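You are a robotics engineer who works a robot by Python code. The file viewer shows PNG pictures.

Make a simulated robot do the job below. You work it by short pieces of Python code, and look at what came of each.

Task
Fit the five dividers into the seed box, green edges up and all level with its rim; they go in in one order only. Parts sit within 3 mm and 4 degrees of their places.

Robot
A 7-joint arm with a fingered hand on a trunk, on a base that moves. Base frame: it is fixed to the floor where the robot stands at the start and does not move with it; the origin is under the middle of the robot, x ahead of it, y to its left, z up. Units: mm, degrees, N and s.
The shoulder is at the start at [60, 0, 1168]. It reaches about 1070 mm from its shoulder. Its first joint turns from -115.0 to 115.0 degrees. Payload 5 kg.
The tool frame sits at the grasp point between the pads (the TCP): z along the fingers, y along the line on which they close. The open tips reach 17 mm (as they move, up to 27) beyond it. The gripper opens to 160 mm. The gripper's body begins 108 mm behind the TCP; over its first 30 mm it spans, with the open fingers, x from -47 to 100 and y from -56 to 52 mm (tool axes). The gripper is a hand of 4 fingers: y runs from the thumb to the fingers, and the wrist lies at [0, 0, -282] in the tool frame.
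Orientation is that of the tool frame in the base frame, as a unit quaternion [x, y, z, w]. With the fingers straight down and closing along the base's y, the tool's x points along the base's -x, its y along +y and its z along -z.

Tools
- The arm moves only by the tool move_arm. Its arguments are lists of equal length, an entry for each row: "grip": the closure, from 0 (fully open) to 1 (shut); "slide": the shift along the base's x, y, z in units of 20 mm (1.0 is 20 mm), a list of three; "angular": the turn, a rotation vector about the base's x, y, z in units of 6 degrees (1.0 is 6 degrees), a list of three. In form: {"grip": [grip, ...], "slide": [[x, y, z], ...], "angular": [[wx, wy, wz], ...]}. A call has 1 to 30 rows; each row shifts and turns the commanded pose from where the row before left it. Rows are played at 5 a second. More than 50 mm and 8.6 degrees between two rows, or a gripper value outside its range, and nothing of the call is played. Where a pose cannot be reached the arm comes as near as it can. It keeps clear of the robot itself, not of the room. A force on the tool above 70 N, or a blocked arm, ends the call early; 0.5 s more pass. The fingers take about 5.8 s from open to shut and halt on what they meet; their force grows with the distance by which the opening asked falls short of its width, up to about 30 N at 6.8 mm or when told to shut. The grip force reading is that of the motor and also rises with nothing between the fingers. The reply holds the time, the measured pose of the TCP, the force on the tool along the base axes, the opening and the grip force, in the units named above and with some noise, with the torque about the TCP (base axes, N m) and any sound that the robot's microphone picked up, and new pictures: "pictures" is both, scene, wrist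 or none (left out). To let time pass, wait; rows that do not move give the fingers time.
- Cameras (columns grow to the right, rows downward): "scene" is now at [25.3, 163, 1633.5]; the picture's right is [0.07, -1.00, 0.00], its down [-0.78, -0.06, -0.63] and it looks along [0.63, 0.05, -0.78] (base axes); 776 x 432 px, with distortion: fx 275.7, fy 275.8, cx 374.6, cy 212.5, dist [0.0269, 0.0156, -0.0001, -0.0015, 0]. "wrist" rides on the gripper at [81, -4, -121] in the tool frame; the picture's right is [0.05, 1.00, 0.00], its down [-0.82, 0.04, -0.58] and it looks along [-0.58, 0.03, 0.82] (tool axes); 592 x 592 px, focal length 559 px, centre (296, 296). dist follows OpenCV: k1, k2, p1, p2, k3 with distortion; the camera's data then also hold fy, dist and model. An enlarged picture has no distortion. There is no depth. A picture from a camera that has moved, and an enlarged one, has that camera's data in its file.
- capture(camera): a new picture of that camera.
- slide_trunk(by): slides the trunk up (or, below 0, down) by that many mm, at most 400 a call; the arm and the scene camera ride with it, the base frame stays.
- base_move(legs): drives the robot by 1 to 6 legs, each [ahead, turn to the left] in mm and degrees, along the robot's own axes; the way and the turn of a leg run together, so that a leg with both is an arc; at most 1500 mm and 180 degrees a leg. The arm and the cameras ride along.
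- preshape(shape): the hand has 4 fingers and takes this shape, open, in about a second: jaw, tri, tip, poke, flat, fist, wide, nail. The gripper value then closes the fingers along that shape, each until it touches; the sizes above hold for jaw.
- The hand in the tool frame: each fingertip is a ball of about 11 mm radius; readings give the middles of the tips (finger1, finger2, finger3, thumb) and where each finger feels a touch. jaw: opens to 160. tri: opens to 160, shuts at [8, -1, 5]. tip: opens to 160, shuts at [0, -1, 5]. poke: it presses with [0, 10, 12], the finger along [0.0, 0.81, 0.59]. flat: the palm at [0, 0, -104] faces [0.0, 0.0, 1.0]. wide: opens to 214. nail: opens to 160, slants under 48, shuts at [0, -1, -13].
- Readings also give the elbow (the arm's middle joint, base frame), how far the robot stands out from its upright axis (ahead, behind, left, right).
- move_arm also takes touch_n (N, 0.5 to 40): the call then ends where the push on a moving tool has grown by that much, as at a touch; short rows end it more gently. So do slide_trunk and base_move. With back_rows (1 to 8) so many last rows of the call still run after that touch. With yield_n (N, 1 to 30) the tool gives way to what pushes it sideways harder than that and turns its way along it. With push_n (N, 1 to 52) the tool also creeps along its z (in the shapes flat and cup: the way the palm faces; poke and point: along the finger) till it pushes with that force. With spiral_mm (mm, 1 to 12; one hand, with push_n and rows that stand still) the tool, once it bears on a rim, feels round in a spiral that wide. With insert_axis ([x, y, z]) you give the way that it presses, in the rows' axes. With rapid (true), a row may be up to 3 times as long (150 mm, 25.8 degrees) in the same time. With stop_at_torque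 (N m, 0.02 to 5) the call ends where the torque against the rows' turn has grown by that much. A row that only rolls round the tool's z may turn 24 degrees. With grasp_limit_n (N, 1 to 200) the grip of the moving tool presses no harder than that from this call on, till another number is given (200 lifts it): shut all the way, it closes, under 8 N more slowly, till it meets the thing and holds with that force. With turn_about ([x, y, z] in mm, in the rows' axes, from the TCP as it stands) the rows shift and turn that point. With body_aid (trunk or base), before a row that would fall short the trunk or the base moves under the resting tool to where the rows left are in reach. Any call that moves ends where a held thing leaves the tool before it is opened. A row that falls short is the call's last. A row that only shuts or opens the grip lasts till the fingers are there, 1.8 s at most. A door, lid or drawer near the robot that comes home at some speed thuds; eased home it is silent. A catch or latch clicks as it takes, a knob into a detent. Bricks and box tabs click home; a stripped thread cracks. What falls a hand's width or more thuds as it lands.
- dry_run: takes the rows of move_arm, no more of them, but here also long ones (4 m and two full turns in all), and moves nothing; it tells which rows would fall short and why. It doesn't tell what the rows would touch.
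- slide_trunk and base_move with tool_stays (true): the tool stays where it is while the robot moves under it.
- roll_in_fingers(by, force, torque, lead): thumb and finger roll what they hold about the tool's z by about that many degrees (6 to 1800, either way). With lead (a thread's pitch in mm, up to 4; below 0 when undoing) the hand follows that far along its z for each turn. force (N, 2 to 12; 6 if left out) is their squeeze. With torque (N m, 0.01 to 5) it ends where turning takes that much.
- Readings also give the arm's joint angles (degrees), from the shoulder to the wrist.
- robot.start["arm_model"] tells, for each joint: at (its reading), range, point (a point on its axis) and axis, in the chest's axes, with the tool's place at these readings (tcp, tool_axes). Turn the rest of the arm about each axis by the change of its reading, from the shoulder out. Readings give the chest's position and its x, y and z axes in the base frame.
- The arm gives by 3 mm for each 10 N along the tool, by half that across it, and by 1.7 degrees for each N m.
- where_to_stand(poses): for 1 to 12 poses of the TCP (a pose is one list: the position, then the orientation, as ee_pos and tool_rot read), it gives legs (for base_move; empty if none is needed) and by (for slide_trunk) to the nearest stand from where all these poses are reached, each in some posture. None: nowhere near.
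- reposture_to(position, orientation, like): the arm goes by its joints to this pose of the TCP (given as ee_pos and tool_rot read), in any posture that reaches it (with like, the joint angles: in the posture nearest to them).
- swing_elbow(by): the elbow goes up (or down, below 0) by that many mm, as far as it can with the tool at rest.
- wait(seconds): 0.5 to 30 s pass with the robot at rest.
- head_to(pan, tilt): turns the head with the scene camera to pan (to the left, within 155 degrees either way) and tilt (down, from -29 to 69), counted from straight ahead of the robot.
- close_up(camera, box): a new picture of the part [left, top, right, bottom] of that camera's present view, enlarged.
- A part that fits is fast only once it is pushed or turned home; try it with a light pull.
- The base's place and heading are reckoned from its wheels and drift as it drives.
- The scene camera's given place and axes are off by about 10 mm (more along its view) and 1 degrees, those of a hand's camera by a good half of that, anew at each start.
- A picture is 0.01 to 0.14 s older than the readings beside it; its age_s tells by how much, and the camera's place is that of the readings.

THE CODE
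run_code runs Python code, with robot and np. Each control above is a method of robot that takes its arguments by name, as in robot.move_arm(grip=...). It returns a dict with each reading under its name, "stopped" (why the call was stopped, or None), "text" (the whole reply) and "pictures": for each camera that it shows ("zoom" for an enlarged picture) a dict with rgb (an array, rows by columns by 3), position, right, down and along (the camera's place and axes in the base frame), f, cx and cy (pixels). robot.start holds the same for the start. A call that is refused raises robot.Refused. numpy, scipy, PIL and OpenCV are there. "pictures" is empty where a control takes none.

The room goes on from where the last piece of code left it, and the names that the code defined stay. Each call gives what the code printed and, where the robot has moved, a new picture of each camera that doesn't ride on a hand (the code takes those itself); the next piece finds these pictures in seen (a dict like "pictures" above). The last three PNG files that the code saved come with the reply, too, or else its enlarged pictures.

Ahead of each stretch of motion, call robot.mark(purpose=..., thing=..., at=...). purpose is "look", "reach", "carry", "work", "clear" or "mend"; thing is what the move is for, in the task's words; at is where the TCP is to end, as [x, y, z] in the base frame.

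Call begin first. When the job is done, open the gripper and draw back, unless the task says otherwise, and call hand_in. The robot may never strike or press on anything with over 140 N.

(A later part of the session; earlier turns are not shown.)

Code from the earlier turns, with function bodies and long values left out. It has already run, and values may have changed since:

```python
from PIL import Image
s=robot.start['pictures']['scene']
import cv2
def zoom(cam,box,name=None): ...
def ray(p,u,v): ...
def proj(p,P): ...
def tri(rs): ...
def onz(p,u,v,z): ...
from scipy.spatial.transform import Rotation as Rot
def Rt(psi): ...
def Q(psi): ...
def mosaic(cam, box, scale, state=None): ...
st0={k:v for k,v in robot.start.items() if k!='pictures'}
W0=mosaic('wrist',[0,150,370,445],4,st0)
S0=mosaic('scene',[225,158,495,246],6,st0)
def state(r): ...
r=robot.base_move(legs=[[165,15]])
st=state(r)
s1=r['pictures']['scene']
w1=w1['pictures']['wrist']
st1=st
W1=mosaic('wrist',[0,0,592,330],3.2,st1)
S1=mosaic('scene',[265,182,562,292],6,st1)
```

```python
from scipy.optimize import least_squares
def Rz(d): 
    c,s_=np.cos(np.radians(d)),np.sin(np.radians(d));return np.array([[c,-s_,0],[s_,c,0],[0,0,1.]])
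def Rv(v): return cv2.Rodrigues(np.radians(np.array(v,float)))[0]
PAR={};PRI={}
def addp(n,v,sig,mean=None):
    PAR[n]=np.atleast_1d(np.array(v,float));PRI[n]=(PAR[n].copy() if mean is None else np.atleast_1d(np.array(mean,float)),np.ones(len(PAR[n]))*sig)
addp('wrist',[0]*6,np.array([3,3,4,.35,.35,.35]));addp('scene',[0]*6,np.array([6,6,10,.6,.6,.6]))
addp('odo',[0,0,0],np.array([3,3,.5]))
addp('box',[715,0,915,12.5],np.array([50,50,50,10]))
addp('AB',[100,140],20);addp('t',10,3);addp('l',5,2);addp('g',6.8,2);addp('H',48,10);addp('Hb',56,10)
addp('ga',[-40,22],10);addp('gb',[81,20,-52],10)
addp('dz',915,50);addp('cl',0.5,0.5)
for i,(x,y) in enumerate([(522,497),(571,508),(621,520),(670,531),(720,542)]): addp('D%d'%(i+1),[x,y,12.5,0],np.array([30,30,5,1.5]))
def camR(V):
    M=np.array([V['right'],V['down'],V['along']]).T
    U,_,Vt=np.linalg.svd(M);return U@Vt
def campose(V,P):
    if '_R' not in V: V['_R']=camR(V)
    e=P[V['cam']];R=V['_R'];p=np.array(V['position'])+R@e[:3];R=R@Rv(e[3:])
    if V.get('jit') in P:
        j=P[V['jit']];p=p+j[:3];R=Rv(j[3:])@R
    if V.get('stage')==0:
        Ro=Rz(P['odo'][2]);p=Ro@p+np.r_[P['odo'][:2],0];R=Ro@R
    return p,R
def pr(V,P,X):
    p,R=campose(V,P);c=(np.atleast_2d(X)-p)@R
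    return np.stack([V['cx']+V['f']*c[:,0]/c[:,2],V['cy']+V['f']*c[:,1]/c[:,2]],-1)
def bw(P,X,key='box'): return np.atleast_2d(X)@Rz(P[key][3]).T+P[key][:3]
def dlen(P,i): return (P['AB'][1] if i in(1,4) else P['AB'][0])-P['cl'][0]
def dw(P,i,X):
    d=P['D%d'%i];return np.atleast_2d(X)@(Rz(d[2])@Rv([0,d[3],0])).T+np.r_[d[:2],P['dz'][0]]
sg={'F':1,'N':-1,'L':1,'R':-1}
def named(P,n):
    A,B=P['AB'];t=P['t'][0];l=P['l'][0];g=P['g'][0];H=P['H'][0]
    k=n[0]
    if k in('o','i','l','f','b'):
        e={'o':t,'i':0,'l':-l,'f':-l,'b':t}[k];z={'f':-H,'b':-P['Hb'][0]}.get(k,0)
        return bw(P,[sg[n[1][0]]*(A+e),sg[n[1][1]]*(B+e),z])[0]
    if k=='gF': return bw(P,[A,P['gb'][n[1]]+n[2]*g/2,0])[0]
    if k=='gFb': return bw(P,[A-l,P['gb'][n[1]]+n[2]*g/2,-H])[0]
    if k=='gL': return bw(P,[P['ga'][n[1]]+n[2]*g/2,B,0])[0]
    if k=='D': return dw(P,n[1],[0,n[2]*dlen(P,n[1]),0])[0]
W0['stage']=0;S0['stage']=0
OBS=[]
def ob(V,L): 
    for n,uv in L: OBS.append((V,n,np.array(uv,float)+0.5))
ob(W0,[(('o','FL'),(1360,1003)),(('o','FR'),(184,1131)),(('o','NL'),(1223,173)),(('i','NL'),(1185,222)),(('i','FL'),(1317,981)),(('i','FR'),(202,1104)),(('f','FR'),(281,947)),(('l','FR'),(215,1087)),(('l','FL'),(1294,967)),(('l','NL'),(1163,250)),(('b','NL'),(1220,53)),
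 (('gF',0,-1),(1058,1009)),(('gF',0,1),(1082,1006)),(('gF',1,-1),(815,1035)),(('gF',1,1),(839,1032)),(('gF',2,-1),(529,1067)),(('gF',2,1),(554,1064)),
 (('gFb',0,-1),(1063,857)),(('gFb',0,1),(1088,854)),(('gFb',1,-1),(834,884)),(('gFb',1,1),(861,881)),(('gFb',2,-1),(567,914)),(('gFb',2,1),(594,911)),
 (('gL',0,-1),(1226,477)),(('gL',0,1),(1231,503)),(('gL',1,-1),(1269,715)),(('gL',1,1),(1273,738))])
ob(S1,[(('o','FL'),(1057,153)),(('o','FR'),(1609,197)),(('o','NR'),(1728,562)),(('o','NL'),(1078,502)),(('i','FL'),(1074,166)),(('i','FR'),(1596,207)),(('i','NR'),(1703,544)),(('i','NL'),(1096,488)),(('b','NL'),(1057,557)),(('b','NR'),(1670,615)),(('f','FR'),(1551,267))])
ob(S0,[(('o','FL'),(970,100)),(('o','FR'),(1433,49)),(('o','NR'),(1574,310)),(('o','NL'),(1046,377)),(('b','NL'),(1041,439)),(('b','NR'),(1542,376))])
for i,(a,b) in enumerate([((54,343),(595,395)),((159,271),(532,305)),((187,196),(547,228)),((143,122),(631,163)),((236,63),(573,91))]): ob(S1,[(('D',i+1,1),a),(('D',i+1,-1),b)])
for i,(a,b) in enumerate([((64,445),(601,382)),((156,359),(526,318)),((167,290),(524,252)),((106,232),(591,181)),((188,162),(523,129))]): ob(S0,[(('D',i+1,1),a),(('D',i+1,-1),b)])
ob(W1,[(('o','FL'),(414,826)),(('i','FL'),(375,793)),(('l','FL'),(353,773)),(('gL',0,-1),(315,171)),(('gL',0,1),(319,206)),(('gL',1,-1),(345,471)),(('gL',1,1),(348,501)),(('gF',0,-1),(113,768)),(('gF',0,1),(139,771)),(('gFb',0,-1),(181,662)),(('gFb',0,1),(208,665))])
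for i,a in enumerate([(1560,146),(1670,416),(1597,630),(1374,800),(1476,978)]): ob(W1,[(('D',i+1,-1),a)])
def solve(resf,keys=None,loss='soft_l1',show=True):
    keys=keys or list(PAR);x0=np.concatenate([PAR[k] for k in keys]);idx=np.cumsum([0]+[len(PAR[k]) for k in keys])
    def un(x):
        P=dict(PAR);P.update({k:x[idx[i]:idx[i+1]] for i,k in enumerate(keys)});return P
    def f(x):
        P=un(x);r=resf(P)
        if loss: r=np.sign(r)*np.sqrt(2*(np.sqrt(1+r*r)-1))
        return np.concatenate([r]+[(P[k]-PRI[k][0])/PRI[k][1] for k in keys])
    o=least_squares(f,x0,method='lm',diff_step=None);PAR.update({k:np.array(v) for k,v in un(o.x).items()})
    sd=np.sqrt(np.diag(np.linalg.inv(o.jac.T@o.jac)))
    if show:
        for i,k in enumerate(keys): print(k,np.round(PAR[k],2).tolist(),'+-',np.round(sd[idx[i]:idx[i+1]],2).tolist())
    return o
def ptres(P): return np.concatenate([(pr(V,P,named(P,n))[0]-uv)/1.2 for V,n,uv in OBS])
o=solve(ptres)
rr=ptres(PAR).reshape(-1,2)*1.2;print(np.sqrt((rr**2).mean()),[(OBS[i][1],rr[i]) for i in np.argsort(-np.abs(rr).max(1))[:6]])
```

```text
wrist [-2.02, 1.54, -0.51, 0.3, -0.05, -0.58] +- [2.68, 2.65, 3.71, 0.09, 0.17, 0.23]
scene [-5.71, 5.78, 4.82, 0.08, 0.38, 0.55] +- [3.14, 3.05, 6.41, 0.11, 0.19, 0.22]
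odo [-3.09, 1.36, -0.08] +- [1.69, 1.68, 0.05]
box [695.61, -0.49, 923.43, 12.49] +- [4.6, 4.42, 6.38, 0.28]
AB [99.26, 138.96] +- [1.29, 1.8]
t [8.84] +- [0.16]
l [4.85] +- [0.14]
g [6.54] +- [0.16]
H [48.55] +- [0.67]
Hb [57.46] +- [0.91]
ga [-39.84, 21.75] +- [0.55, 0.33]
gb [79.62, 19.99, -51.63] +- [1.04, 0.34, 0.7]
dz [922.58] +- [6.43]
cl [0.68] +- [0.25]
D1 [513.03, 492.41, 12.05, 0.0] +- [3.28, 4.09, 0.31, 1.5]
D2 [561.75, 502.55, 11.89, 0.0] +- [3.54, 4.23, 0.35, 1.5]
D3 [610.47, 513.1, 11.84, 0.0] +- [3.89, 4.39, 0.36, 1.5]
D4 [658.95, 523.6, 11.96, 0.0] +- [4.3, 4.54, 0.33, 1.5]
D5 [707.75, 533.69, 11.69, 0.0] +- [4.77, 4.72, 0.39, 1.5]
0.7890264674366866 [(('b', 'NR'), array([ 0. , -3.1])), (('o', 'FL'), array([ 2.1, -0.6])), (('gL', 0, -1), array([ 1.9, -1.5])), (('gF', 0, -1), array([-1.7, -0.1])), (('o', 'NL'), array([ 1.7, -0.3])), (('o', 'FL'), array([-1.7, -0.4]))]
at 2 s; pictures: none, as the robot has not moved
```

```python
for i in range(4):
    r=robot.capture(camera='wrist');p=r['pictures']['wrist'];print([k for k in r if k!='pictures'],p['position'].tolist(),p['right'].tolist(),p['along'].tolist(),p['age_s'])
print(W1['position'],W1['right'].tolist(),S1['position'],s1['position'],S1['right'].tolist(),S1['along'].tolist())
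def smooth(n):
    t=np.linspace(0,1,n+1);return 0.5*(t*t*(3-2*t))+0.5*t if n>2 else t
def path_rows(way,n,prof=None):
    # way: list of [x,y,z,psi,grip] control points of a Bezier curve
    from math import comb
    way=np.array(way,float);m=len(way)-1;t=smooth(n) if prof is None else prof
    C=sum(comb(m,k)*(t**k*(1-t)**(m-k))[:,None]*way[k] for k in range(m+1))
    d=np.diff(C,axis=0)
    return dict(grip=[float(np.clip(g,0,1)) for g in C[1:,4]],slide=(d[:,:3]/20).tolist(),angular=[[0,0,float(a/6)] for a in d[:,3]])
def G(wd): return 1-wd/160
cmd=np.array([585.5,250.6,1179.5,14.8])
g3=dw(PAR,3,[0,9,0])[0];print(g3)
rows=path_rows([list(cmd)+[0.1],[595,400,1150,-30,.6],[g3[0],g3[1],1080,-78,G(28)],[g3[0],g3[1],985,-78,G(28)]],20)
print(np.linalg.norm(rows['slide'],axis=1).max()*20,np.abs(rows['angular']).max()*6)
print(robot.dry_run(**rows)['text'])
```

```text
['stopped', 'text', 'taken'] [508.4, 225.1, 1299.8] [-0.306, 0.952, -0.0021] [0.5499, 0.175, -0.8167] 0.032
['stopped', 'text', 'taken'] [508.4, 225.1, 1299.8] [-0.306, 0.952, -0.0021] [0.5499, 0.175, -0.8167] 0.032
['stopped', 'text', 'taken'] [508.4, 225.1, 1299.8] [-0.306, 0.952, -0.0021] [0.5499, 0.175, -0.8167] 0.032
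['stopped', 'text', 'taken'] [508.4, 225.1, 1299.8] [-0.306, 0.952, -0.0021] [0.5499, 0.175, -0.8167] 0.032
[ 508.4  225.1 1299.8] [-0.306, 0.952, -0.0021] [ 144.3  186.1 1633.5] [ 144.3  186.1 1633.5] [0.3275, -0.9448, 0.0001] [0.5927, 0.2054, -0.7788]
[608.6 521.9 922.6]
23.77674086967614 7.3721663171
every row is in reach
fingertips at the last pose, as now bent (base frame): [[690.0, 571.0, 979.0], [696.0, 542.0, 979.0], [703.0, 512.0, 979.0], [518.0, 503.0, 981.0]]
at 2 s; pictures: scene
```

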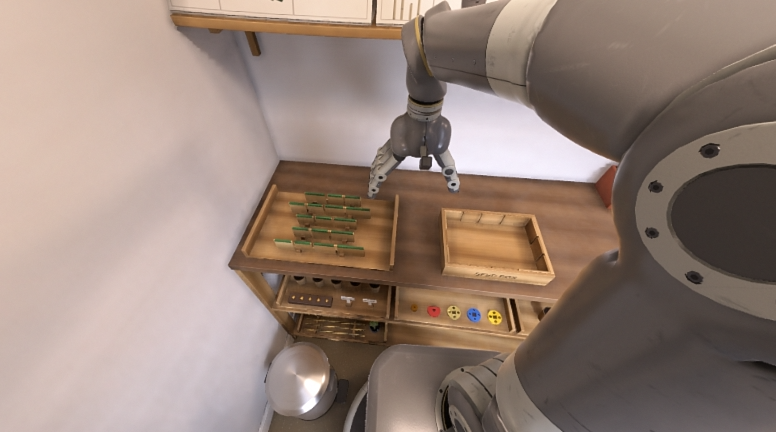

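```python
LOG=[]
def mv(rows,show=True,**kw):
    global cmd,st
    r=robot.move_arm(**rows,**kw);st=state(r)
    cmd=cmd+np.r_[np.sum(rows['slide'],axis=0)*20,np.sum(rows['angular'],axis=0)[2]*6]
    st['cmd']=cmd.copy();LOG.append(st)
    if show: print(r['text'])
    Rm=Rot.from_quat(st['tool_rot']).as_matrix()
    print('cmd',cmd,'err',np.array(st['ee_pos'])-cmd[:3],np.round(Rot.from_matrix(Rm@Rt(cmd[3]).T).as_rotvec(degrees=True),2).tolist(),'stopped',r['stopped'])
    return r
g3=dw(PAR,3,[0,-6,0])[0]
rows=path_rows([list(cmd)+[0],[595,400,1160,-40,0],[g3[0],g3[1],1080,-78,0],[g3[0],g3[1],975,-78,0]],22)
rows['grip']=np.minimum(np.arange(2,24)/26,G(28)).tolist()
robot.mark(purpose='reach',thing='first divider (short, both notches up)',at=[g3[0],g3[1],912])
r=mv(rows,pictures='wrist')
st2=st
W2=mosaic('wrist',[0,0,592,592],2.9,st2)
S2=mosaic('scene',[265,150,394,292],6,st2)
Image.fromarray(W2['rgb']).save('W2.png');Image.fromarray(S2['rgb']).save('S2.png')
```

```text
time_s: 6.5
ee_pos: [610.7, 508.0, 976.2]
tool_rot: [0.628, 0.778, -0.001, -0.001]
wrist_force: [0.1, -0.6, 0.5]
torque: [0.0, 0.04, -0.01]
grip_width: 26.8
gripper_force: 0.1
shape: jaw
fingertips: [[29.8, 25.0, 6.4], [-0.6, 24.2, 5.7], [-30.8, 23.8, 6.4], [0.3, -26.6, 4.3]]
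joint angles: [-43.7, 38.3, -12.2, 87.0, -8.6, 65.4, 13.8]
elbow: [368.0, 262.9, 1445.9]
joints allow a turn about the tool's z of: [240.0, -210.0]
trunk travel left (down, up): [-777.0, 213.0]
robot x, y, heading: [162.7, 19.6, 14.7]
stands out: [636.0, 302.0, 461.0, 345.0]
chest position: [160.9, 21.9, 1167.5]
chest axes: [[0.9664, 0.2571, 0.0], [-0.2571, 0.9664, -0.0002], [0.0, 0.0002, 1.0]]
head pan, tilt: [4.2, 51.1]
cmd [611.7 507.2 975.  -78. ] err [-1.   0.8  1.2] [-0.02, 0.16, 0.18] stopped None
at 6 s; pictures: scene, W2.png, S2.png
```

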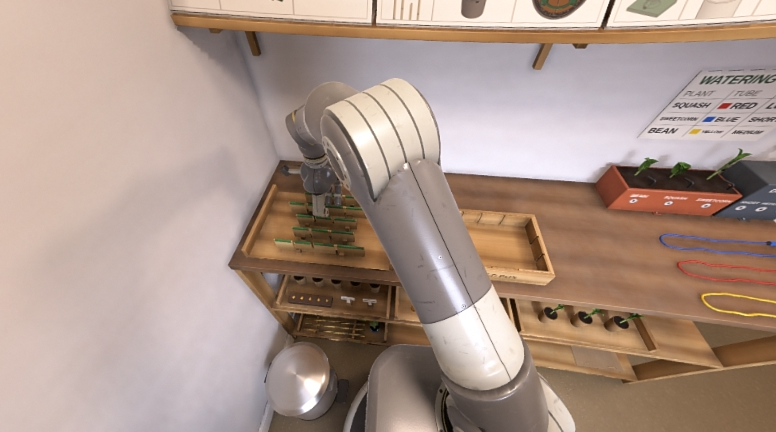

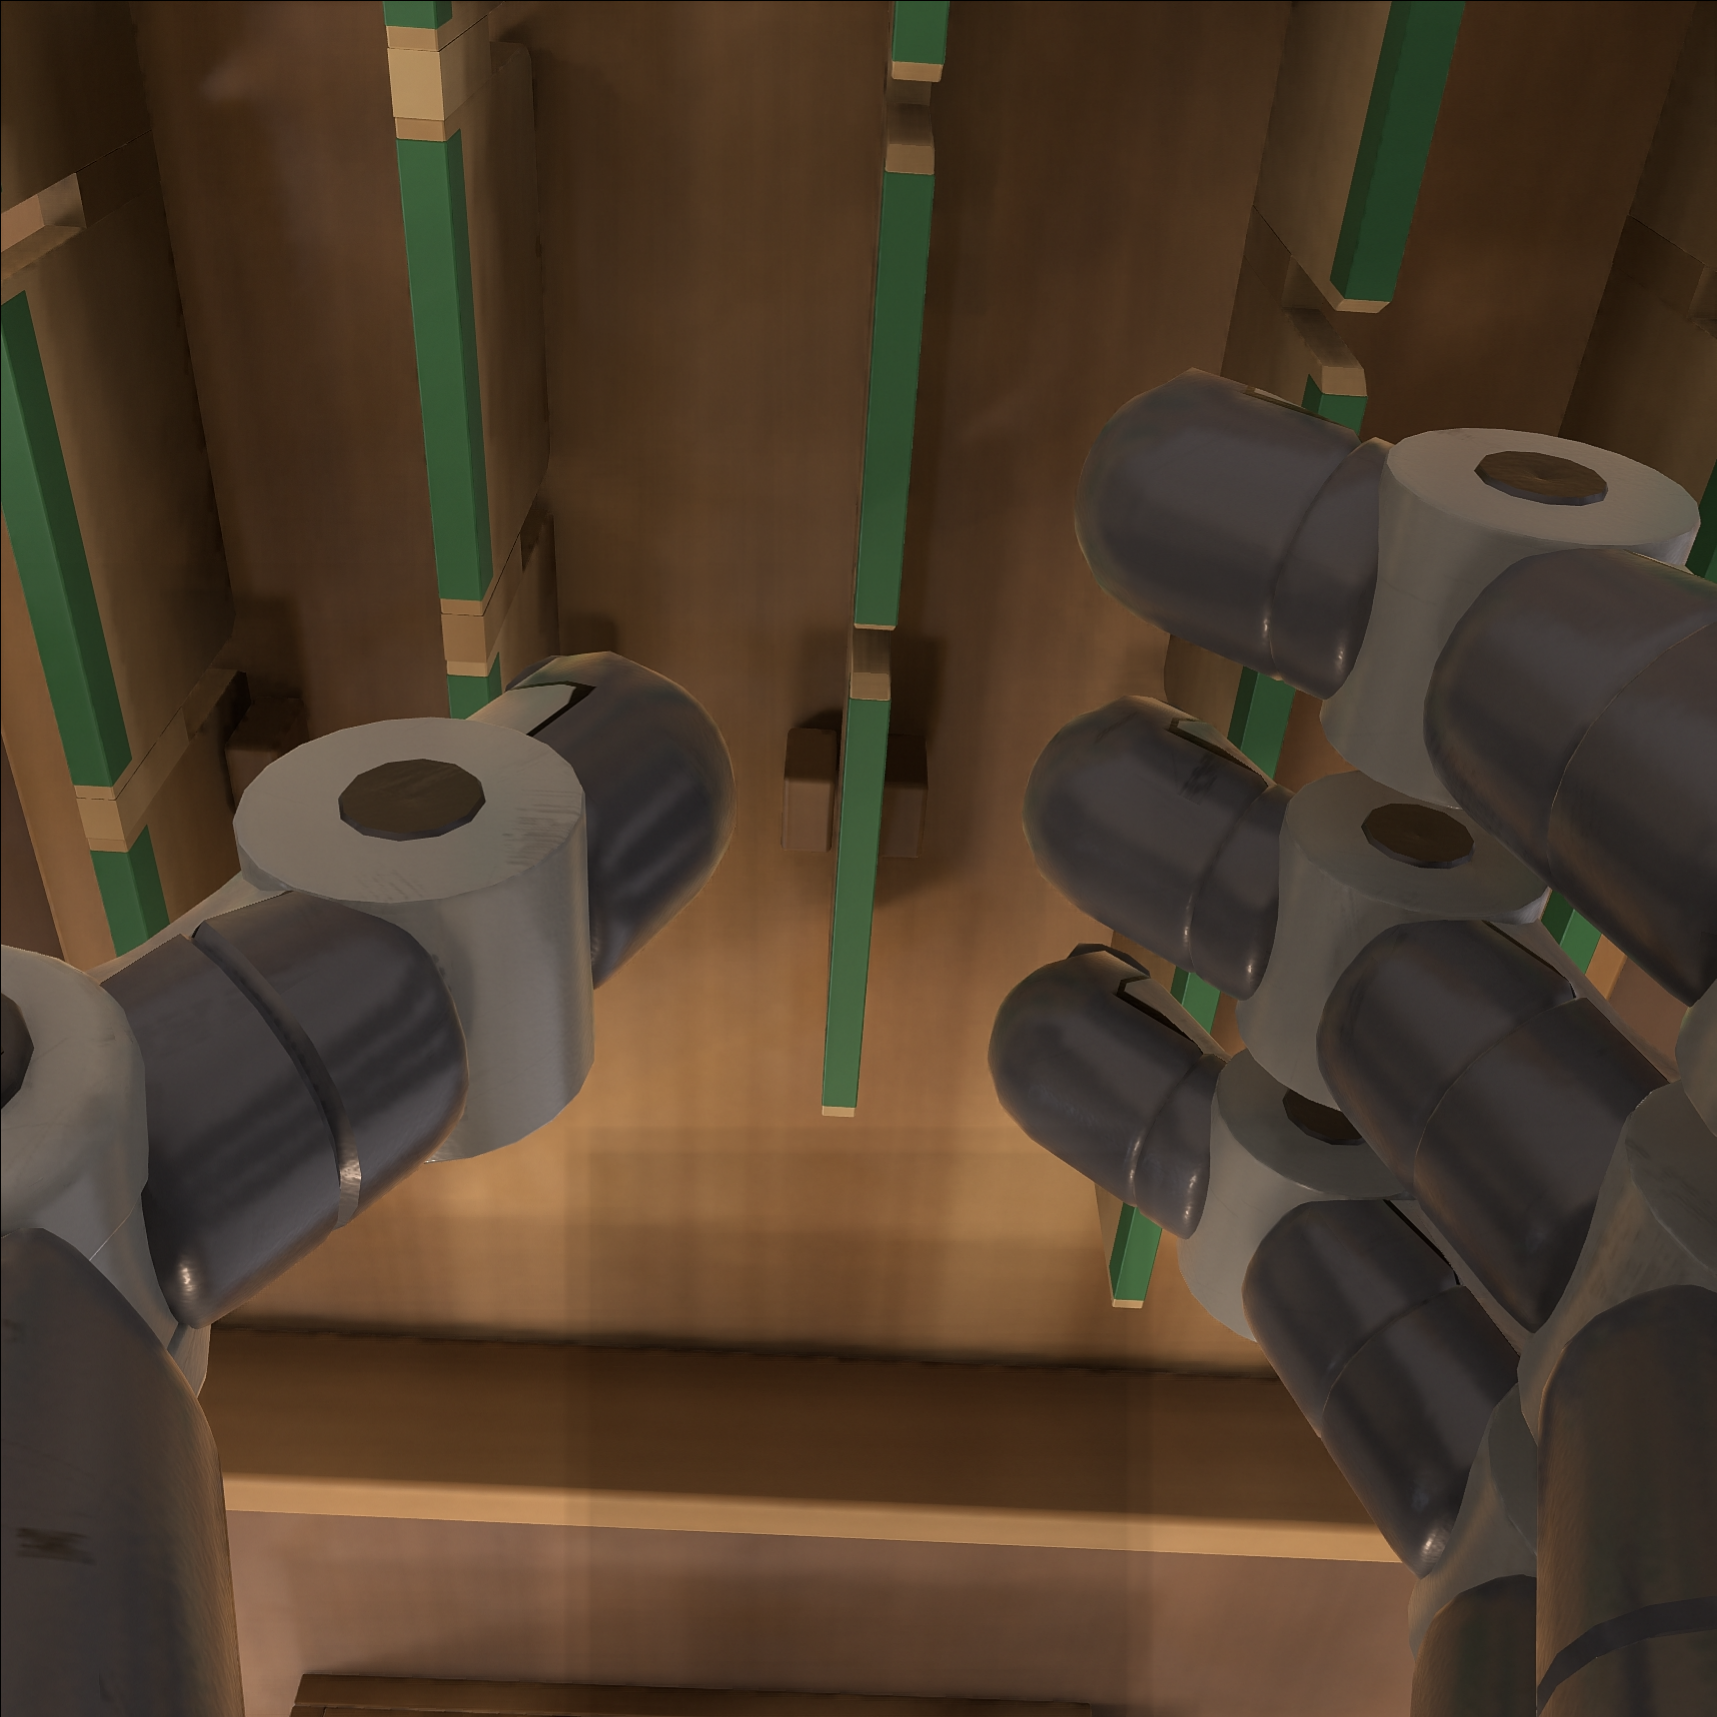

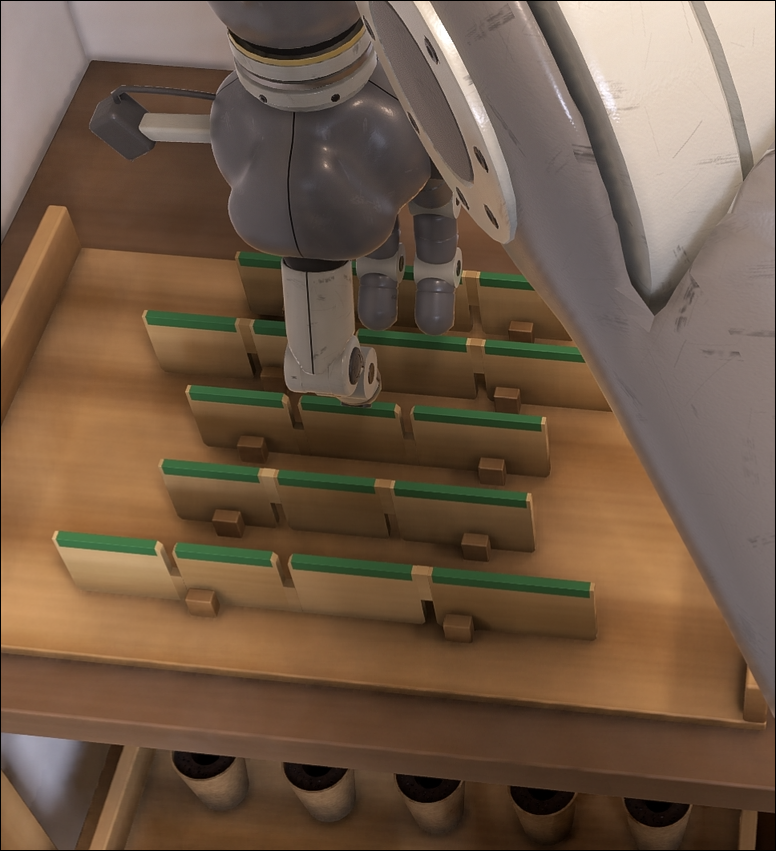

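```python
# nominal (reported) camera in the tool frame
def camintool(V):
    Rr=Rot.from_quat(V['state']['tool_rot']).as_matrix();return Rr.T@(V['position']-np.array(V['state']['ee_pos'])),Rr.T@camR(V)
for V in (W0,W1,W2): print(camintool(V)[0])
TC_p=np.mean([camintool(V)[0] for V in (W0,W1,W2)],axis=0);TC_R=Rot.from_matrix([camintool(V)[1] for V in (W0,W1,W2)]).mean().as_matrix()
def toolview(V):
    T=dict(V);T.update(position=TC_p,_R=TC_R,jit=None,stage=None);return T
def ray2(V,P,u,v):
    p,R=campose(V,P);d=R@np.array([(u-V['cx'])/V['f'],(v-V['cy'])/V['f'],1]);return p,d/np.linalg.norm(d)
for n,V in (('j0',W0),('j1',W1),('j2',W2)):
    addp(n,[0]*6,np.array([.7,.7,.7,.12,.12,.12]));V['jit']=n
addp('th',6,1)
_named=named
def notch(P,i,k):
    if i in(1,4): return P['gb'][k]
    return -P['ga'][k] if i!=5 else P['ga'][k]
def named(P,n):
    if n[0]=='N': return dw(P,n[1],[0,notch(P,n[1],n[2])+n[3]*P['gw'][0],0])[0]
    return _named(P,n)
addp('gw',5.5,2)
ob(W2,[(('D',3,-1),(838,1115)),(('D',4,-1),(1127,1307)),(('N',3,1,-1),(869,698)),(('N',3,1,1),(875,624)),(('N',3,0,-1),(909,172)),(('N',3,0,1),(918,62)),
 (('N',2,0,1),(411,27)),(('N',2,0,-1),(421,139)),(('N',2,1,1),(461,599)),(('N',2,1,-1),(467,674)),(('N',4,1,1),(1366,299)),(('N',4,1,-1),(1343,394)),(('N',1,2,1),(95,785)),(('N',1,2,-1),(110,851))])
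o=solve(ptres)
rr=ptres(PAR).reshape(-1,2)*1.2;print(np.sqrt((rr**2).mean()),[(OBS[i][1],rr[i]) for i in np.argsort(-np.abs(rr).max(1))[:6]])
T2=toolview(W2)
print(pr(T2,PAR,[[30,24.3,6],[0,24.3,6],[-30,24.3,6],[0,-26.5,4]]))
o1,d1=ray2(T2,PAR,1541,478);o2,d2=ray2(T2,PAR,1417,835)
X,e=tri([(o1-[30,0,0],d1),(o2,d2)]);print('DIP',X,e)
def onx(V,u,v,x):
    o,d=ray2(V,PAR,u,v);return o+d*(x-o[0])/d[0]
print([onx(T2,*a,X[0]+30) for a in [(1387,460),(1699,520),(1520,430),(1570,543)]])
for xx in (12,13,14): print('thumb',[onx(T2,*a,xx) for a in [(412,798),(235,825),(585,795),(425,718),(395,902)]])
im=W2['rgb'].copy()
for c in ([30,24.3,6],[0,24.3,6],[-30,24.3,6],[0,-26.5,4]):
    p,_=campose(T2,PAR);d=np.array(c)-p;d/=np.linalg.norm(d);e1=np.cross(d,[0,1,0]);e1/=np.linalg.norm(e1);e2=np.cross(d,e1)
    a=np.linspace(0,2*np.pi,60)[:,None];uv=pr(T2,PAR,c+11*(np.cos(a)*e1+np.sin(a)*e2))
    cv2.polylines(im,[np.round(uv).astype(np.int32)],True,(255,0,0),2)
Image.fromarray(im[300:1300,400:1500]).save('t.png')
```

```text
[  81.2   -6.3 -122.3]
[  81.5   -5.3 -120.2]
[  79.9   -4.1 -120.4]
wrist [-0.91, 0.54, -1.25, 0.18, -0.04, -0.58] +- [1.26, 2.11, 2.83, 0.12, 0.16, 0.21]
scene [-6.12, 5.23, 1.59, 0.0, 0.31, 0.47] +- [2.8, 2.71, 4.3, 0.11, 0.17, 0.2]
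odo [-2.83, -0.39, -0.03] +- [0.99, 1.11, 0.05]
box [696.47, -0.86, 921.92, 12.56] +- [1.78, 1.9, 3.69, 0.25]
AB [99.83, 139.7] +- [0.53, 0.72]
t [8.87] +- [0.13]
l [4.87] +- [0.13]
g [6.58] +- [0.14]
H [48.76] +- [0.35]
Hb [57.58] +- [0.6]
ga [-40.12, 21.9] +- [0.28, 0.18]
gb [79.98, 20.05, -51.99] +- [0.44, 0.21, 0.32]
dz [920.73] +- [3.48]
cl [0.74] +- [0.25]
D1 [512.44, 494.34, 12.16, 0.0] +- [1.33, 1.25, 0.27, 1.5]
D2 [561.28, 504.81, 12.08, 0.0] +- [1.16, 1.17, 0.27, 1.5]
D3 [610.19, 515.33, 12.06, 0.0] +- [1.05, 1.11, 0.26, 1.5]
D4 [658.97, 525.84, 12.15, 0.0] +- [1.02, 1.1, 0.26, 1.5]
D5 [708.08, 536.23, 11.94, 0.0] +- [1.13, 1.18, 0.36, 1.5]
j0 [-0.3, 0.21, -0.13, -0.0, 0.03, -0.01] +- [0.6, 0.61, 0.63, 0.09, 0.09, 0.09]
j1 [0.39, -0.24, -0.01, -0.01, -0.01, 0.03] +- [0.59, 0.61, 0.6, 0.09, 0.09, 0.08]
j2 [0.07, 0.03, 0.19, -0.01, 0.02, 0.03] +- [0.69, 0.69, 0.66, 0.11, 0.11, 0.09]
th [6.0] +- [1.0]
gw [5.16] +- [0.05]
0.6990095382250908 [(('b', 'NR'), array([ 0. , -2.2])), (('o', 'FL'), array([ 2. , -0.5])), (('gF', 0, -1), array([-1.9, -0. ])), (('i', 'NL'), array([-1.8,  0.9])), (('gL', 0, -1), array([ 1.8, -1.5])), (('gFb', 2, 1), array([-1.7,  0.7]))]
[[1197.   492.5]
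 [1139.5  794.6]
 [1093.8 1035.2]
 [ 594.3  776.5]]
DIP [ 11.3  42.1 -15.7] [0.3843796368734207, 0.3843796368734408]
[array([ 41.3,  32.2, -14.3]), array([ 41.3,  51. , -21.8]), array([41.3, 44.1, -6.5]), array([ 41.3,  40.5, -26.9])]
thumb [array([ 12. , -36.7, -19.1]), array([ 12. , -48.5, -23.9]), array([ 12. , -23.8, -17.4]), array([ 12. , -38.4,  -7.2]), array([ 12. , -34.8, -32.2])]
thumb [array([ 13. , -36.2, -20.6]), array([ 13. , -47.9, -25.3]), array([ 13. , -23.6, -18.9]), array([ 13. , -37.9,  -8.9]), array([ 13. , -34.4, -33.5])]
thumb [array([ 14. , -35.8, -22.1]), array([ 14. , -47.2, -26.7]), array([ 14. , -23.3, -20.4]), array([ 14. , -37.4, -10.6]), array([ 14. , -34. , -34.8])]
at 6 s; pictures: t.png
```

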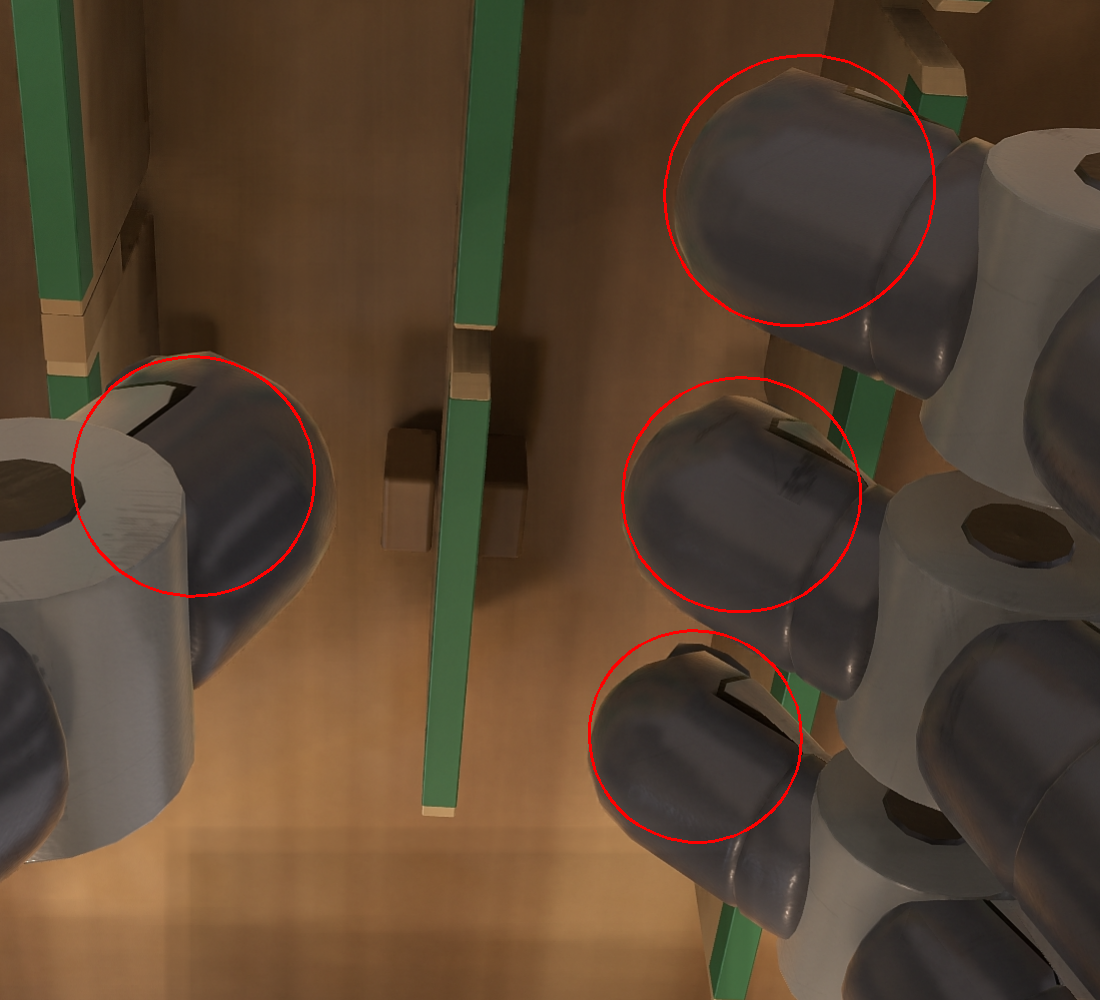

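```python
_named2=named
def named(P,n):
    if n[0]=='X': return np.array(n[1],float)
    return _named2(P,n)
ob(T2,[(('X',(30,24.3,6)),(1200,506)),(('X',(0,24.3,6)),(1139,811)),(('X',(-30,24.3,6)),(1092,1051)),(('X',(0,-26.5,4)),(597,791))])
o=solve(ptres,show=False)
for k in ('wrist','box','dz','D3','AB'):print(k,PAR[k].round(2).tolist())
g3=dw(PAR,3,[0,-6,0])[0];zg=PAR['dz'][0]-3
rows=path_rows([list(cmd)+[0],[g3[0],g3[1],945,-78,0],[g3[0],g3[1],zg,-78,0]],8)
rows['grip']=[G(22)]+[G(17)]*7
r=mv(rows,pictures='wrist')
Image.fromarray(r['pictures']['wrist']['rgb']).save('w0.png')
if np.linalg.norm(r['wrist_force'])<3:
    r=mv(dict(grip=[1.0],slide=[[0,0,0]],angular=[[0,0,0]]),pictures='wrist',grasp_limit_n=15)
    W3=mosaic('wrist',[90,0,502,592],2.9,st)
    Image.fromarray(W3['rgb']).save('W3.png')
```

```text
wrist [-1.18, -0.89, -0.59, 0.2, 0.05, -0.71]
box [697.13, -1.41, 919.76, 12.69]
dz [918.63]
D3 [609.48, 515.88, 12.18, 0.0]
AB [100.1, 140.07]
time_s: 8.4
ee_pos: [609.4, 510.6, 916.1]
tool_rot: [0.628, 0.778, -0.001, -0.001]
wrist_force: [-0.4, -0.9, 0.0]
torque: [0.03, 0.03, 0.04]
grip_width: 16.3
gripper_force: 0.1
shape: jaw
fingertips: [[29.7, 19.0, 5.6], [-0.4, 19.6, 6.0], [-29.1, 18.8, 6.2], [0.4, -20.6, 4.2]]
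joint angles: [-43.2, 43.1, -11.0, 88.4, -5.6, 58.0, 15.9]
elbow: [380.6, 280.6, 1424.3]
joints allow a turn about the tool's z of: [230.0, -220.0]
trunk travel left (down, up): [-777.0, 213.0]
robot x, y, heading: [162.7, 19.6, 14.7]
stands out: [630.0, 302.0, 464.0, 345.0]
chest position: [160.9, 21.9, 1167.5]
chest axes: [[0.9664, 0.2572, -0.0001], [-0.2572, 0.9664, -0.0002], [0.0001, 0.0002, 1.0]]
head pan, tilt: [4.2, 51.1]
cmd [610.8 510.  915.6 -78. ] err [-1.4  0.6  0.5] [-0.02, 0.16, 0.18] stopped None
time_s: 9.7
ee_pos: [607.9, 510.1, 916.8]
tool_rot: [0.628, 0.778, -0.001, 0.0]
wrist_force: [1.3, -0.7, -0.6]
mean force: [0.35, -0.02, 0.1]
torque: [0.01, -0.04, 0.0]
grip_width: 1.4
gripper_force: 15.1
shape: jaw
fingertips: [[29.9, 10.9, 6.0], [-0.3, 11.2, 5.8], [-29.6, 11.2, 6.8], [0.7, -13.1, 3.9]]
touch: [[29.0, 1.6, 6.4], [-0.1, 2.3, 6.7], [-30.4, 2.0, 5.4], [0.3, -3.5, 3.2]]
joint angles: [-43.2, 43.1, -11.0, 88.3, -5.5, 58.0, 15.9]
elbow: [380.9, 282.2, 1421.7]
joints allow a turn about the tool's z of: [230.0, -220.0]
trunk travel left (down, up): [-777.0, 213.0]
robot x, y, heading: [162.7, 19.6, 14.7]
stands out: [625.0, 302.0, 464.0, 345.0]
chest position: [161.0, 22.0, 1167.5]
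chest axes: [[0.9664, 0.2571, -0.0002], [-0.2571, 0.9664, -0.0002], [0.0001, 0.0002, 1.0]]
head pan, tilt: [4.2, 51.1]
cmd [610.8 510.  915.6 -78. ] err [-2.9  0.1  1.2] [-0.09, 0.07, 0.18] stopped None
at 10 s; pictures: scene, w0.png, W3.png
```

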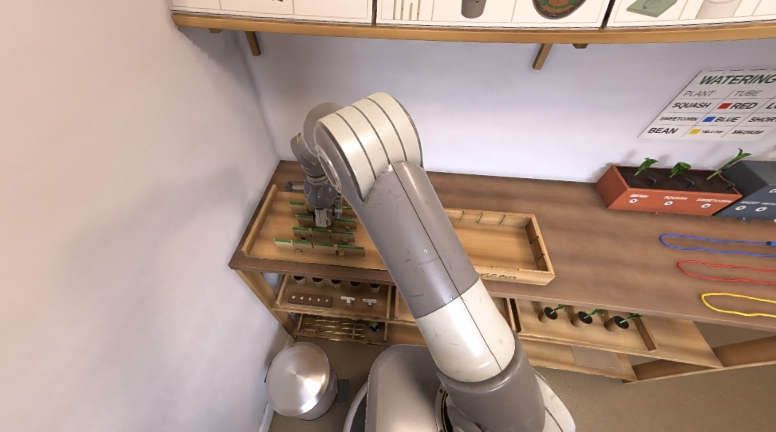

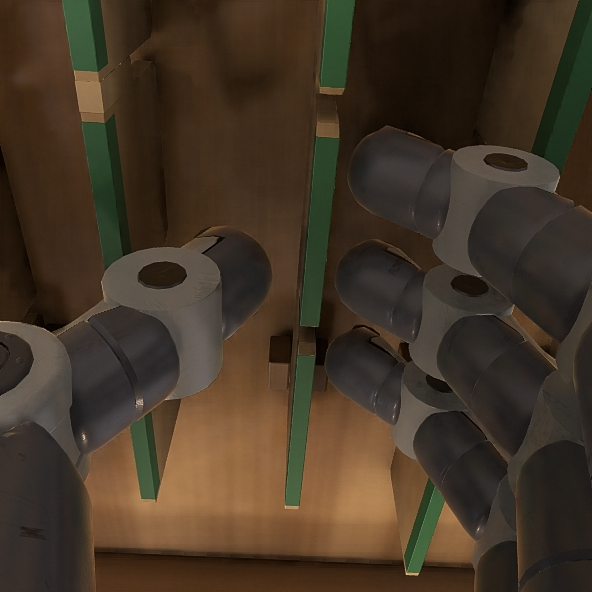

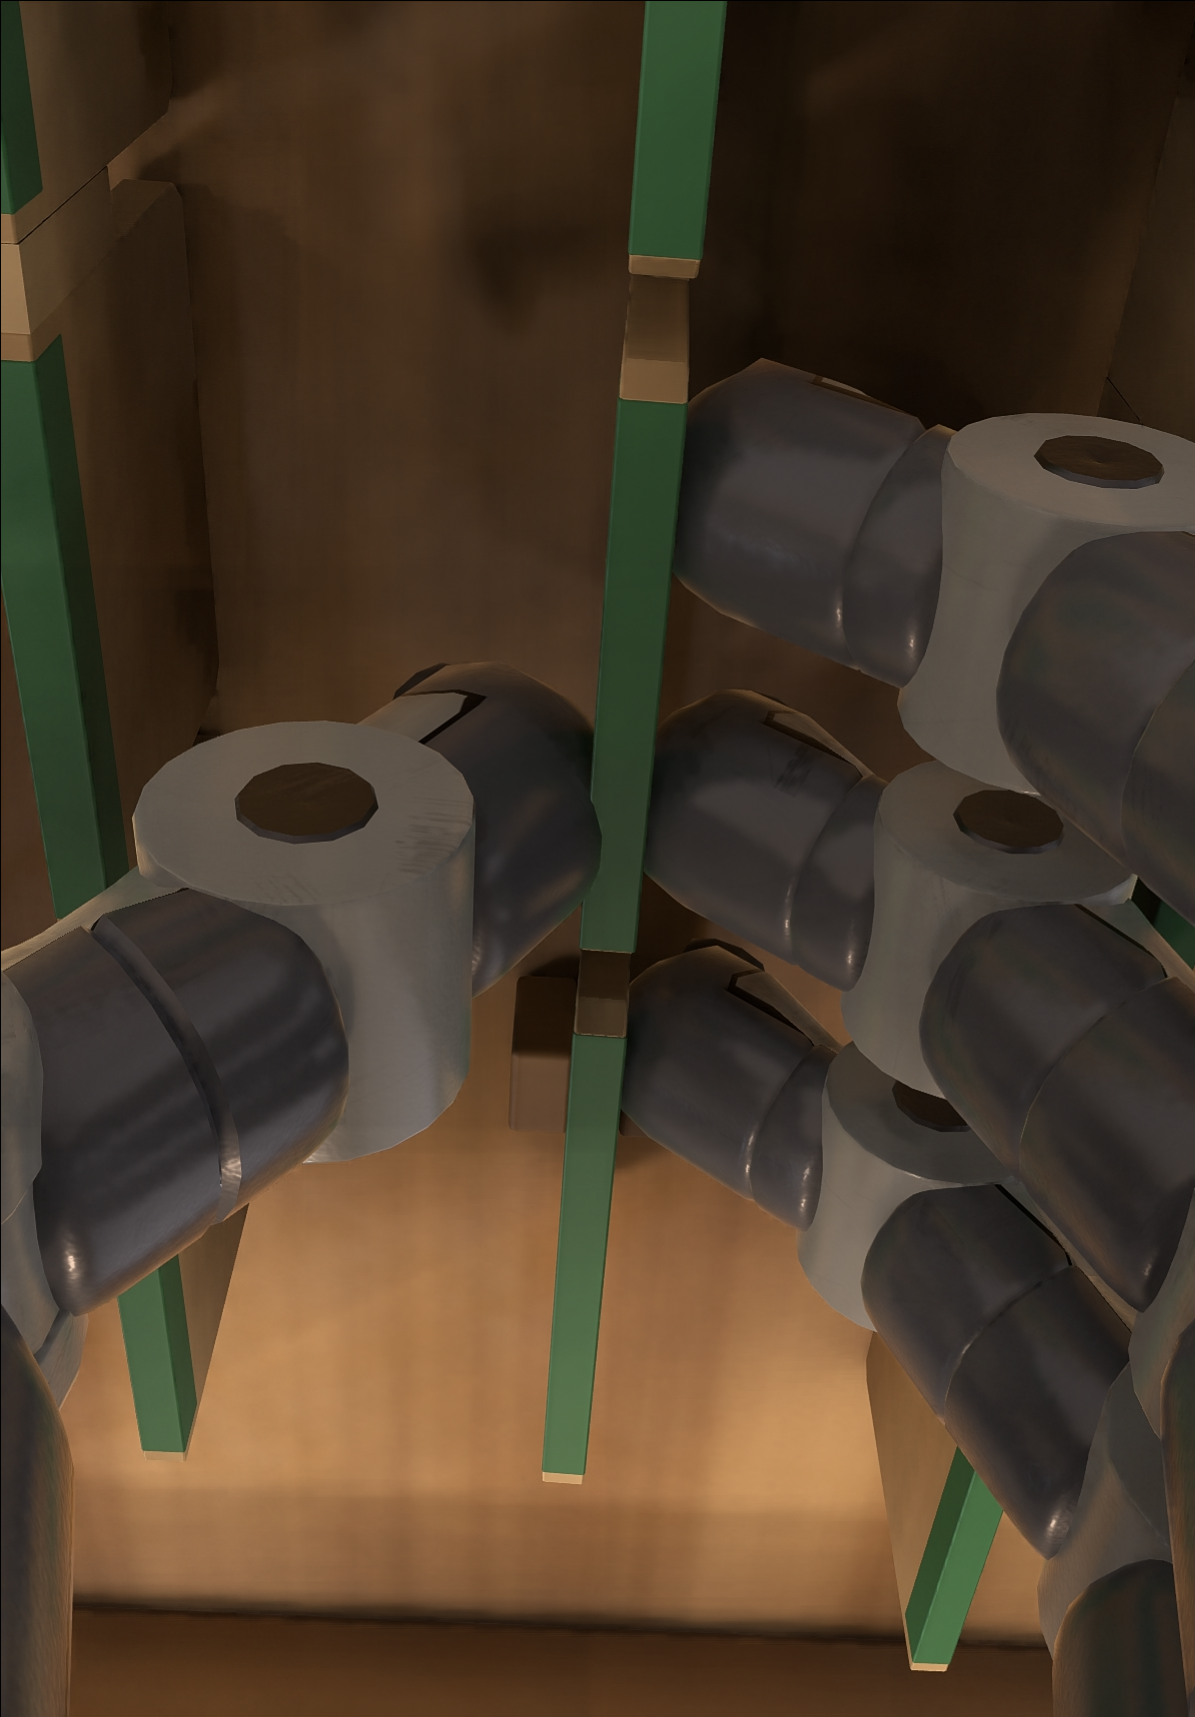

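```python
def seg_rows(segs,n,grip):
    # segs: (row0,row1,delta[x,y,z,rx,ry,rz]) blended with eased profiles
    D=np.zeros((n,6))
    for a,b,d in segs:
        m=b-a;t=(np.arange(m)+0.5)/m
        ramp=min(0.5,3.5/m);v=np.sin(np.pi/2*np.clip(np.minimum(t,1-t)/ramp,0,1))**1.5
        D[a:b]+=np.outer(v/v.sum(),d)
    assert np.linalg.norm(D[:,:3],axis=1).max()<50 and np.linalg.norm(D[:,3:],axis=1).max()<8.6,(np.linalg.norm(D[:,:3],axis=1).max(),np.linalg.norm(D[:,3:],axis=1).max())
    g=[float(grip)]*n if np.isscalar(grip) else [float(x) for x in grip]
    return dict(grip=g,slide=(D[:,:3]/20).tolist(),angular=(D[:,3:]/6).tolist())
def carry_rows(tgt,zup=1010,nt=16):
    d=np.array(tgt)-cmd
    return seg_rows([(0,8,[0,0,zup-cmd[2],0,0,0]),(5,5+nt,[d[0],d[1],0,0,0,d[3]]),(nt,7+nt,[0,0,tgt[2]-zup,0,0,0])],7+nt,1.0)
p=bw(PAR,[6,PAR['gb'][2]+0.8,0])[0]
tgt=[p[0],p[1],p[2]+57,PAR['box'][3]]
rows=carry_rows(tgt)
print(robot.dry_run(**rows)['text'])
robot.mark(purpose='carry',thing='first divider (short, both notches up)',at=[p[0],p[1],918])
r=mv(rows,pictures='wrist')
W4=mosaic('wrist',[0,0,592,592],2.9,st)
S4=mosaic('scene',[432,190,561,292],6,st)
Image.fromarray(W4['rgb']).save('W4.png');Image.fromarray(S4['rgb']).save('S4.png')
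```

```text
every row is in reach
fingertips at the last pose, as now bent (base frame): [[682.0, -46.0, 971.0], [711.0, -39.0, 971.0], [740.0, -32.0, 971.0], [717.0, -62.0, 973.0]]
time_s: 14.8
ee_pos: [713.0, -49.1, 975.3]
tool_rot: [-0.111, 0.994, 0.001, 0.0]
wrist_force: [0.8, -0.4, -0.1]
torque: [0.0, -0.03, 0.0]
grip_width: 0.0
gripper_force: 3.2
shape: jaw
fingertips: [[30.4, 7.2, 6.1], [0.5, 9.8, 7.3], [-30.2, 6.9, 5.9], [1.0, -10.6, 2.5]]
joint angles: [18.4, 24.2, -7.7, 110.3, -9.6, 53.4, -130.5]
elbow: [413.8, 22.7, 1505.1]
joints allow a turn about the tool's z of: [360.0, -70.0]
trunk travel left (down, up): [-777.0, 213.0]
robot x, y, heading: [162.7, 19.6, 14.7]
stands out: [583.0, 302.0, 345.0, 345.0]
chest position: [160.9, 21.7, 1167.9]
chest axes: [[0.9664, 0.2571, 0.0], [-0.2571, 0.9664, 0.0], [0.0, 0.0, 1.0]]
head pan, tilt: [4.2, 51.1]
cmd [714.3 -50.2 976.8  12.7] err [-1.3  1.1 -1.5] [0.11, 0.01, 0.05] stopped None
at 15 s; pictures: scene, W4.png, S4.png
```

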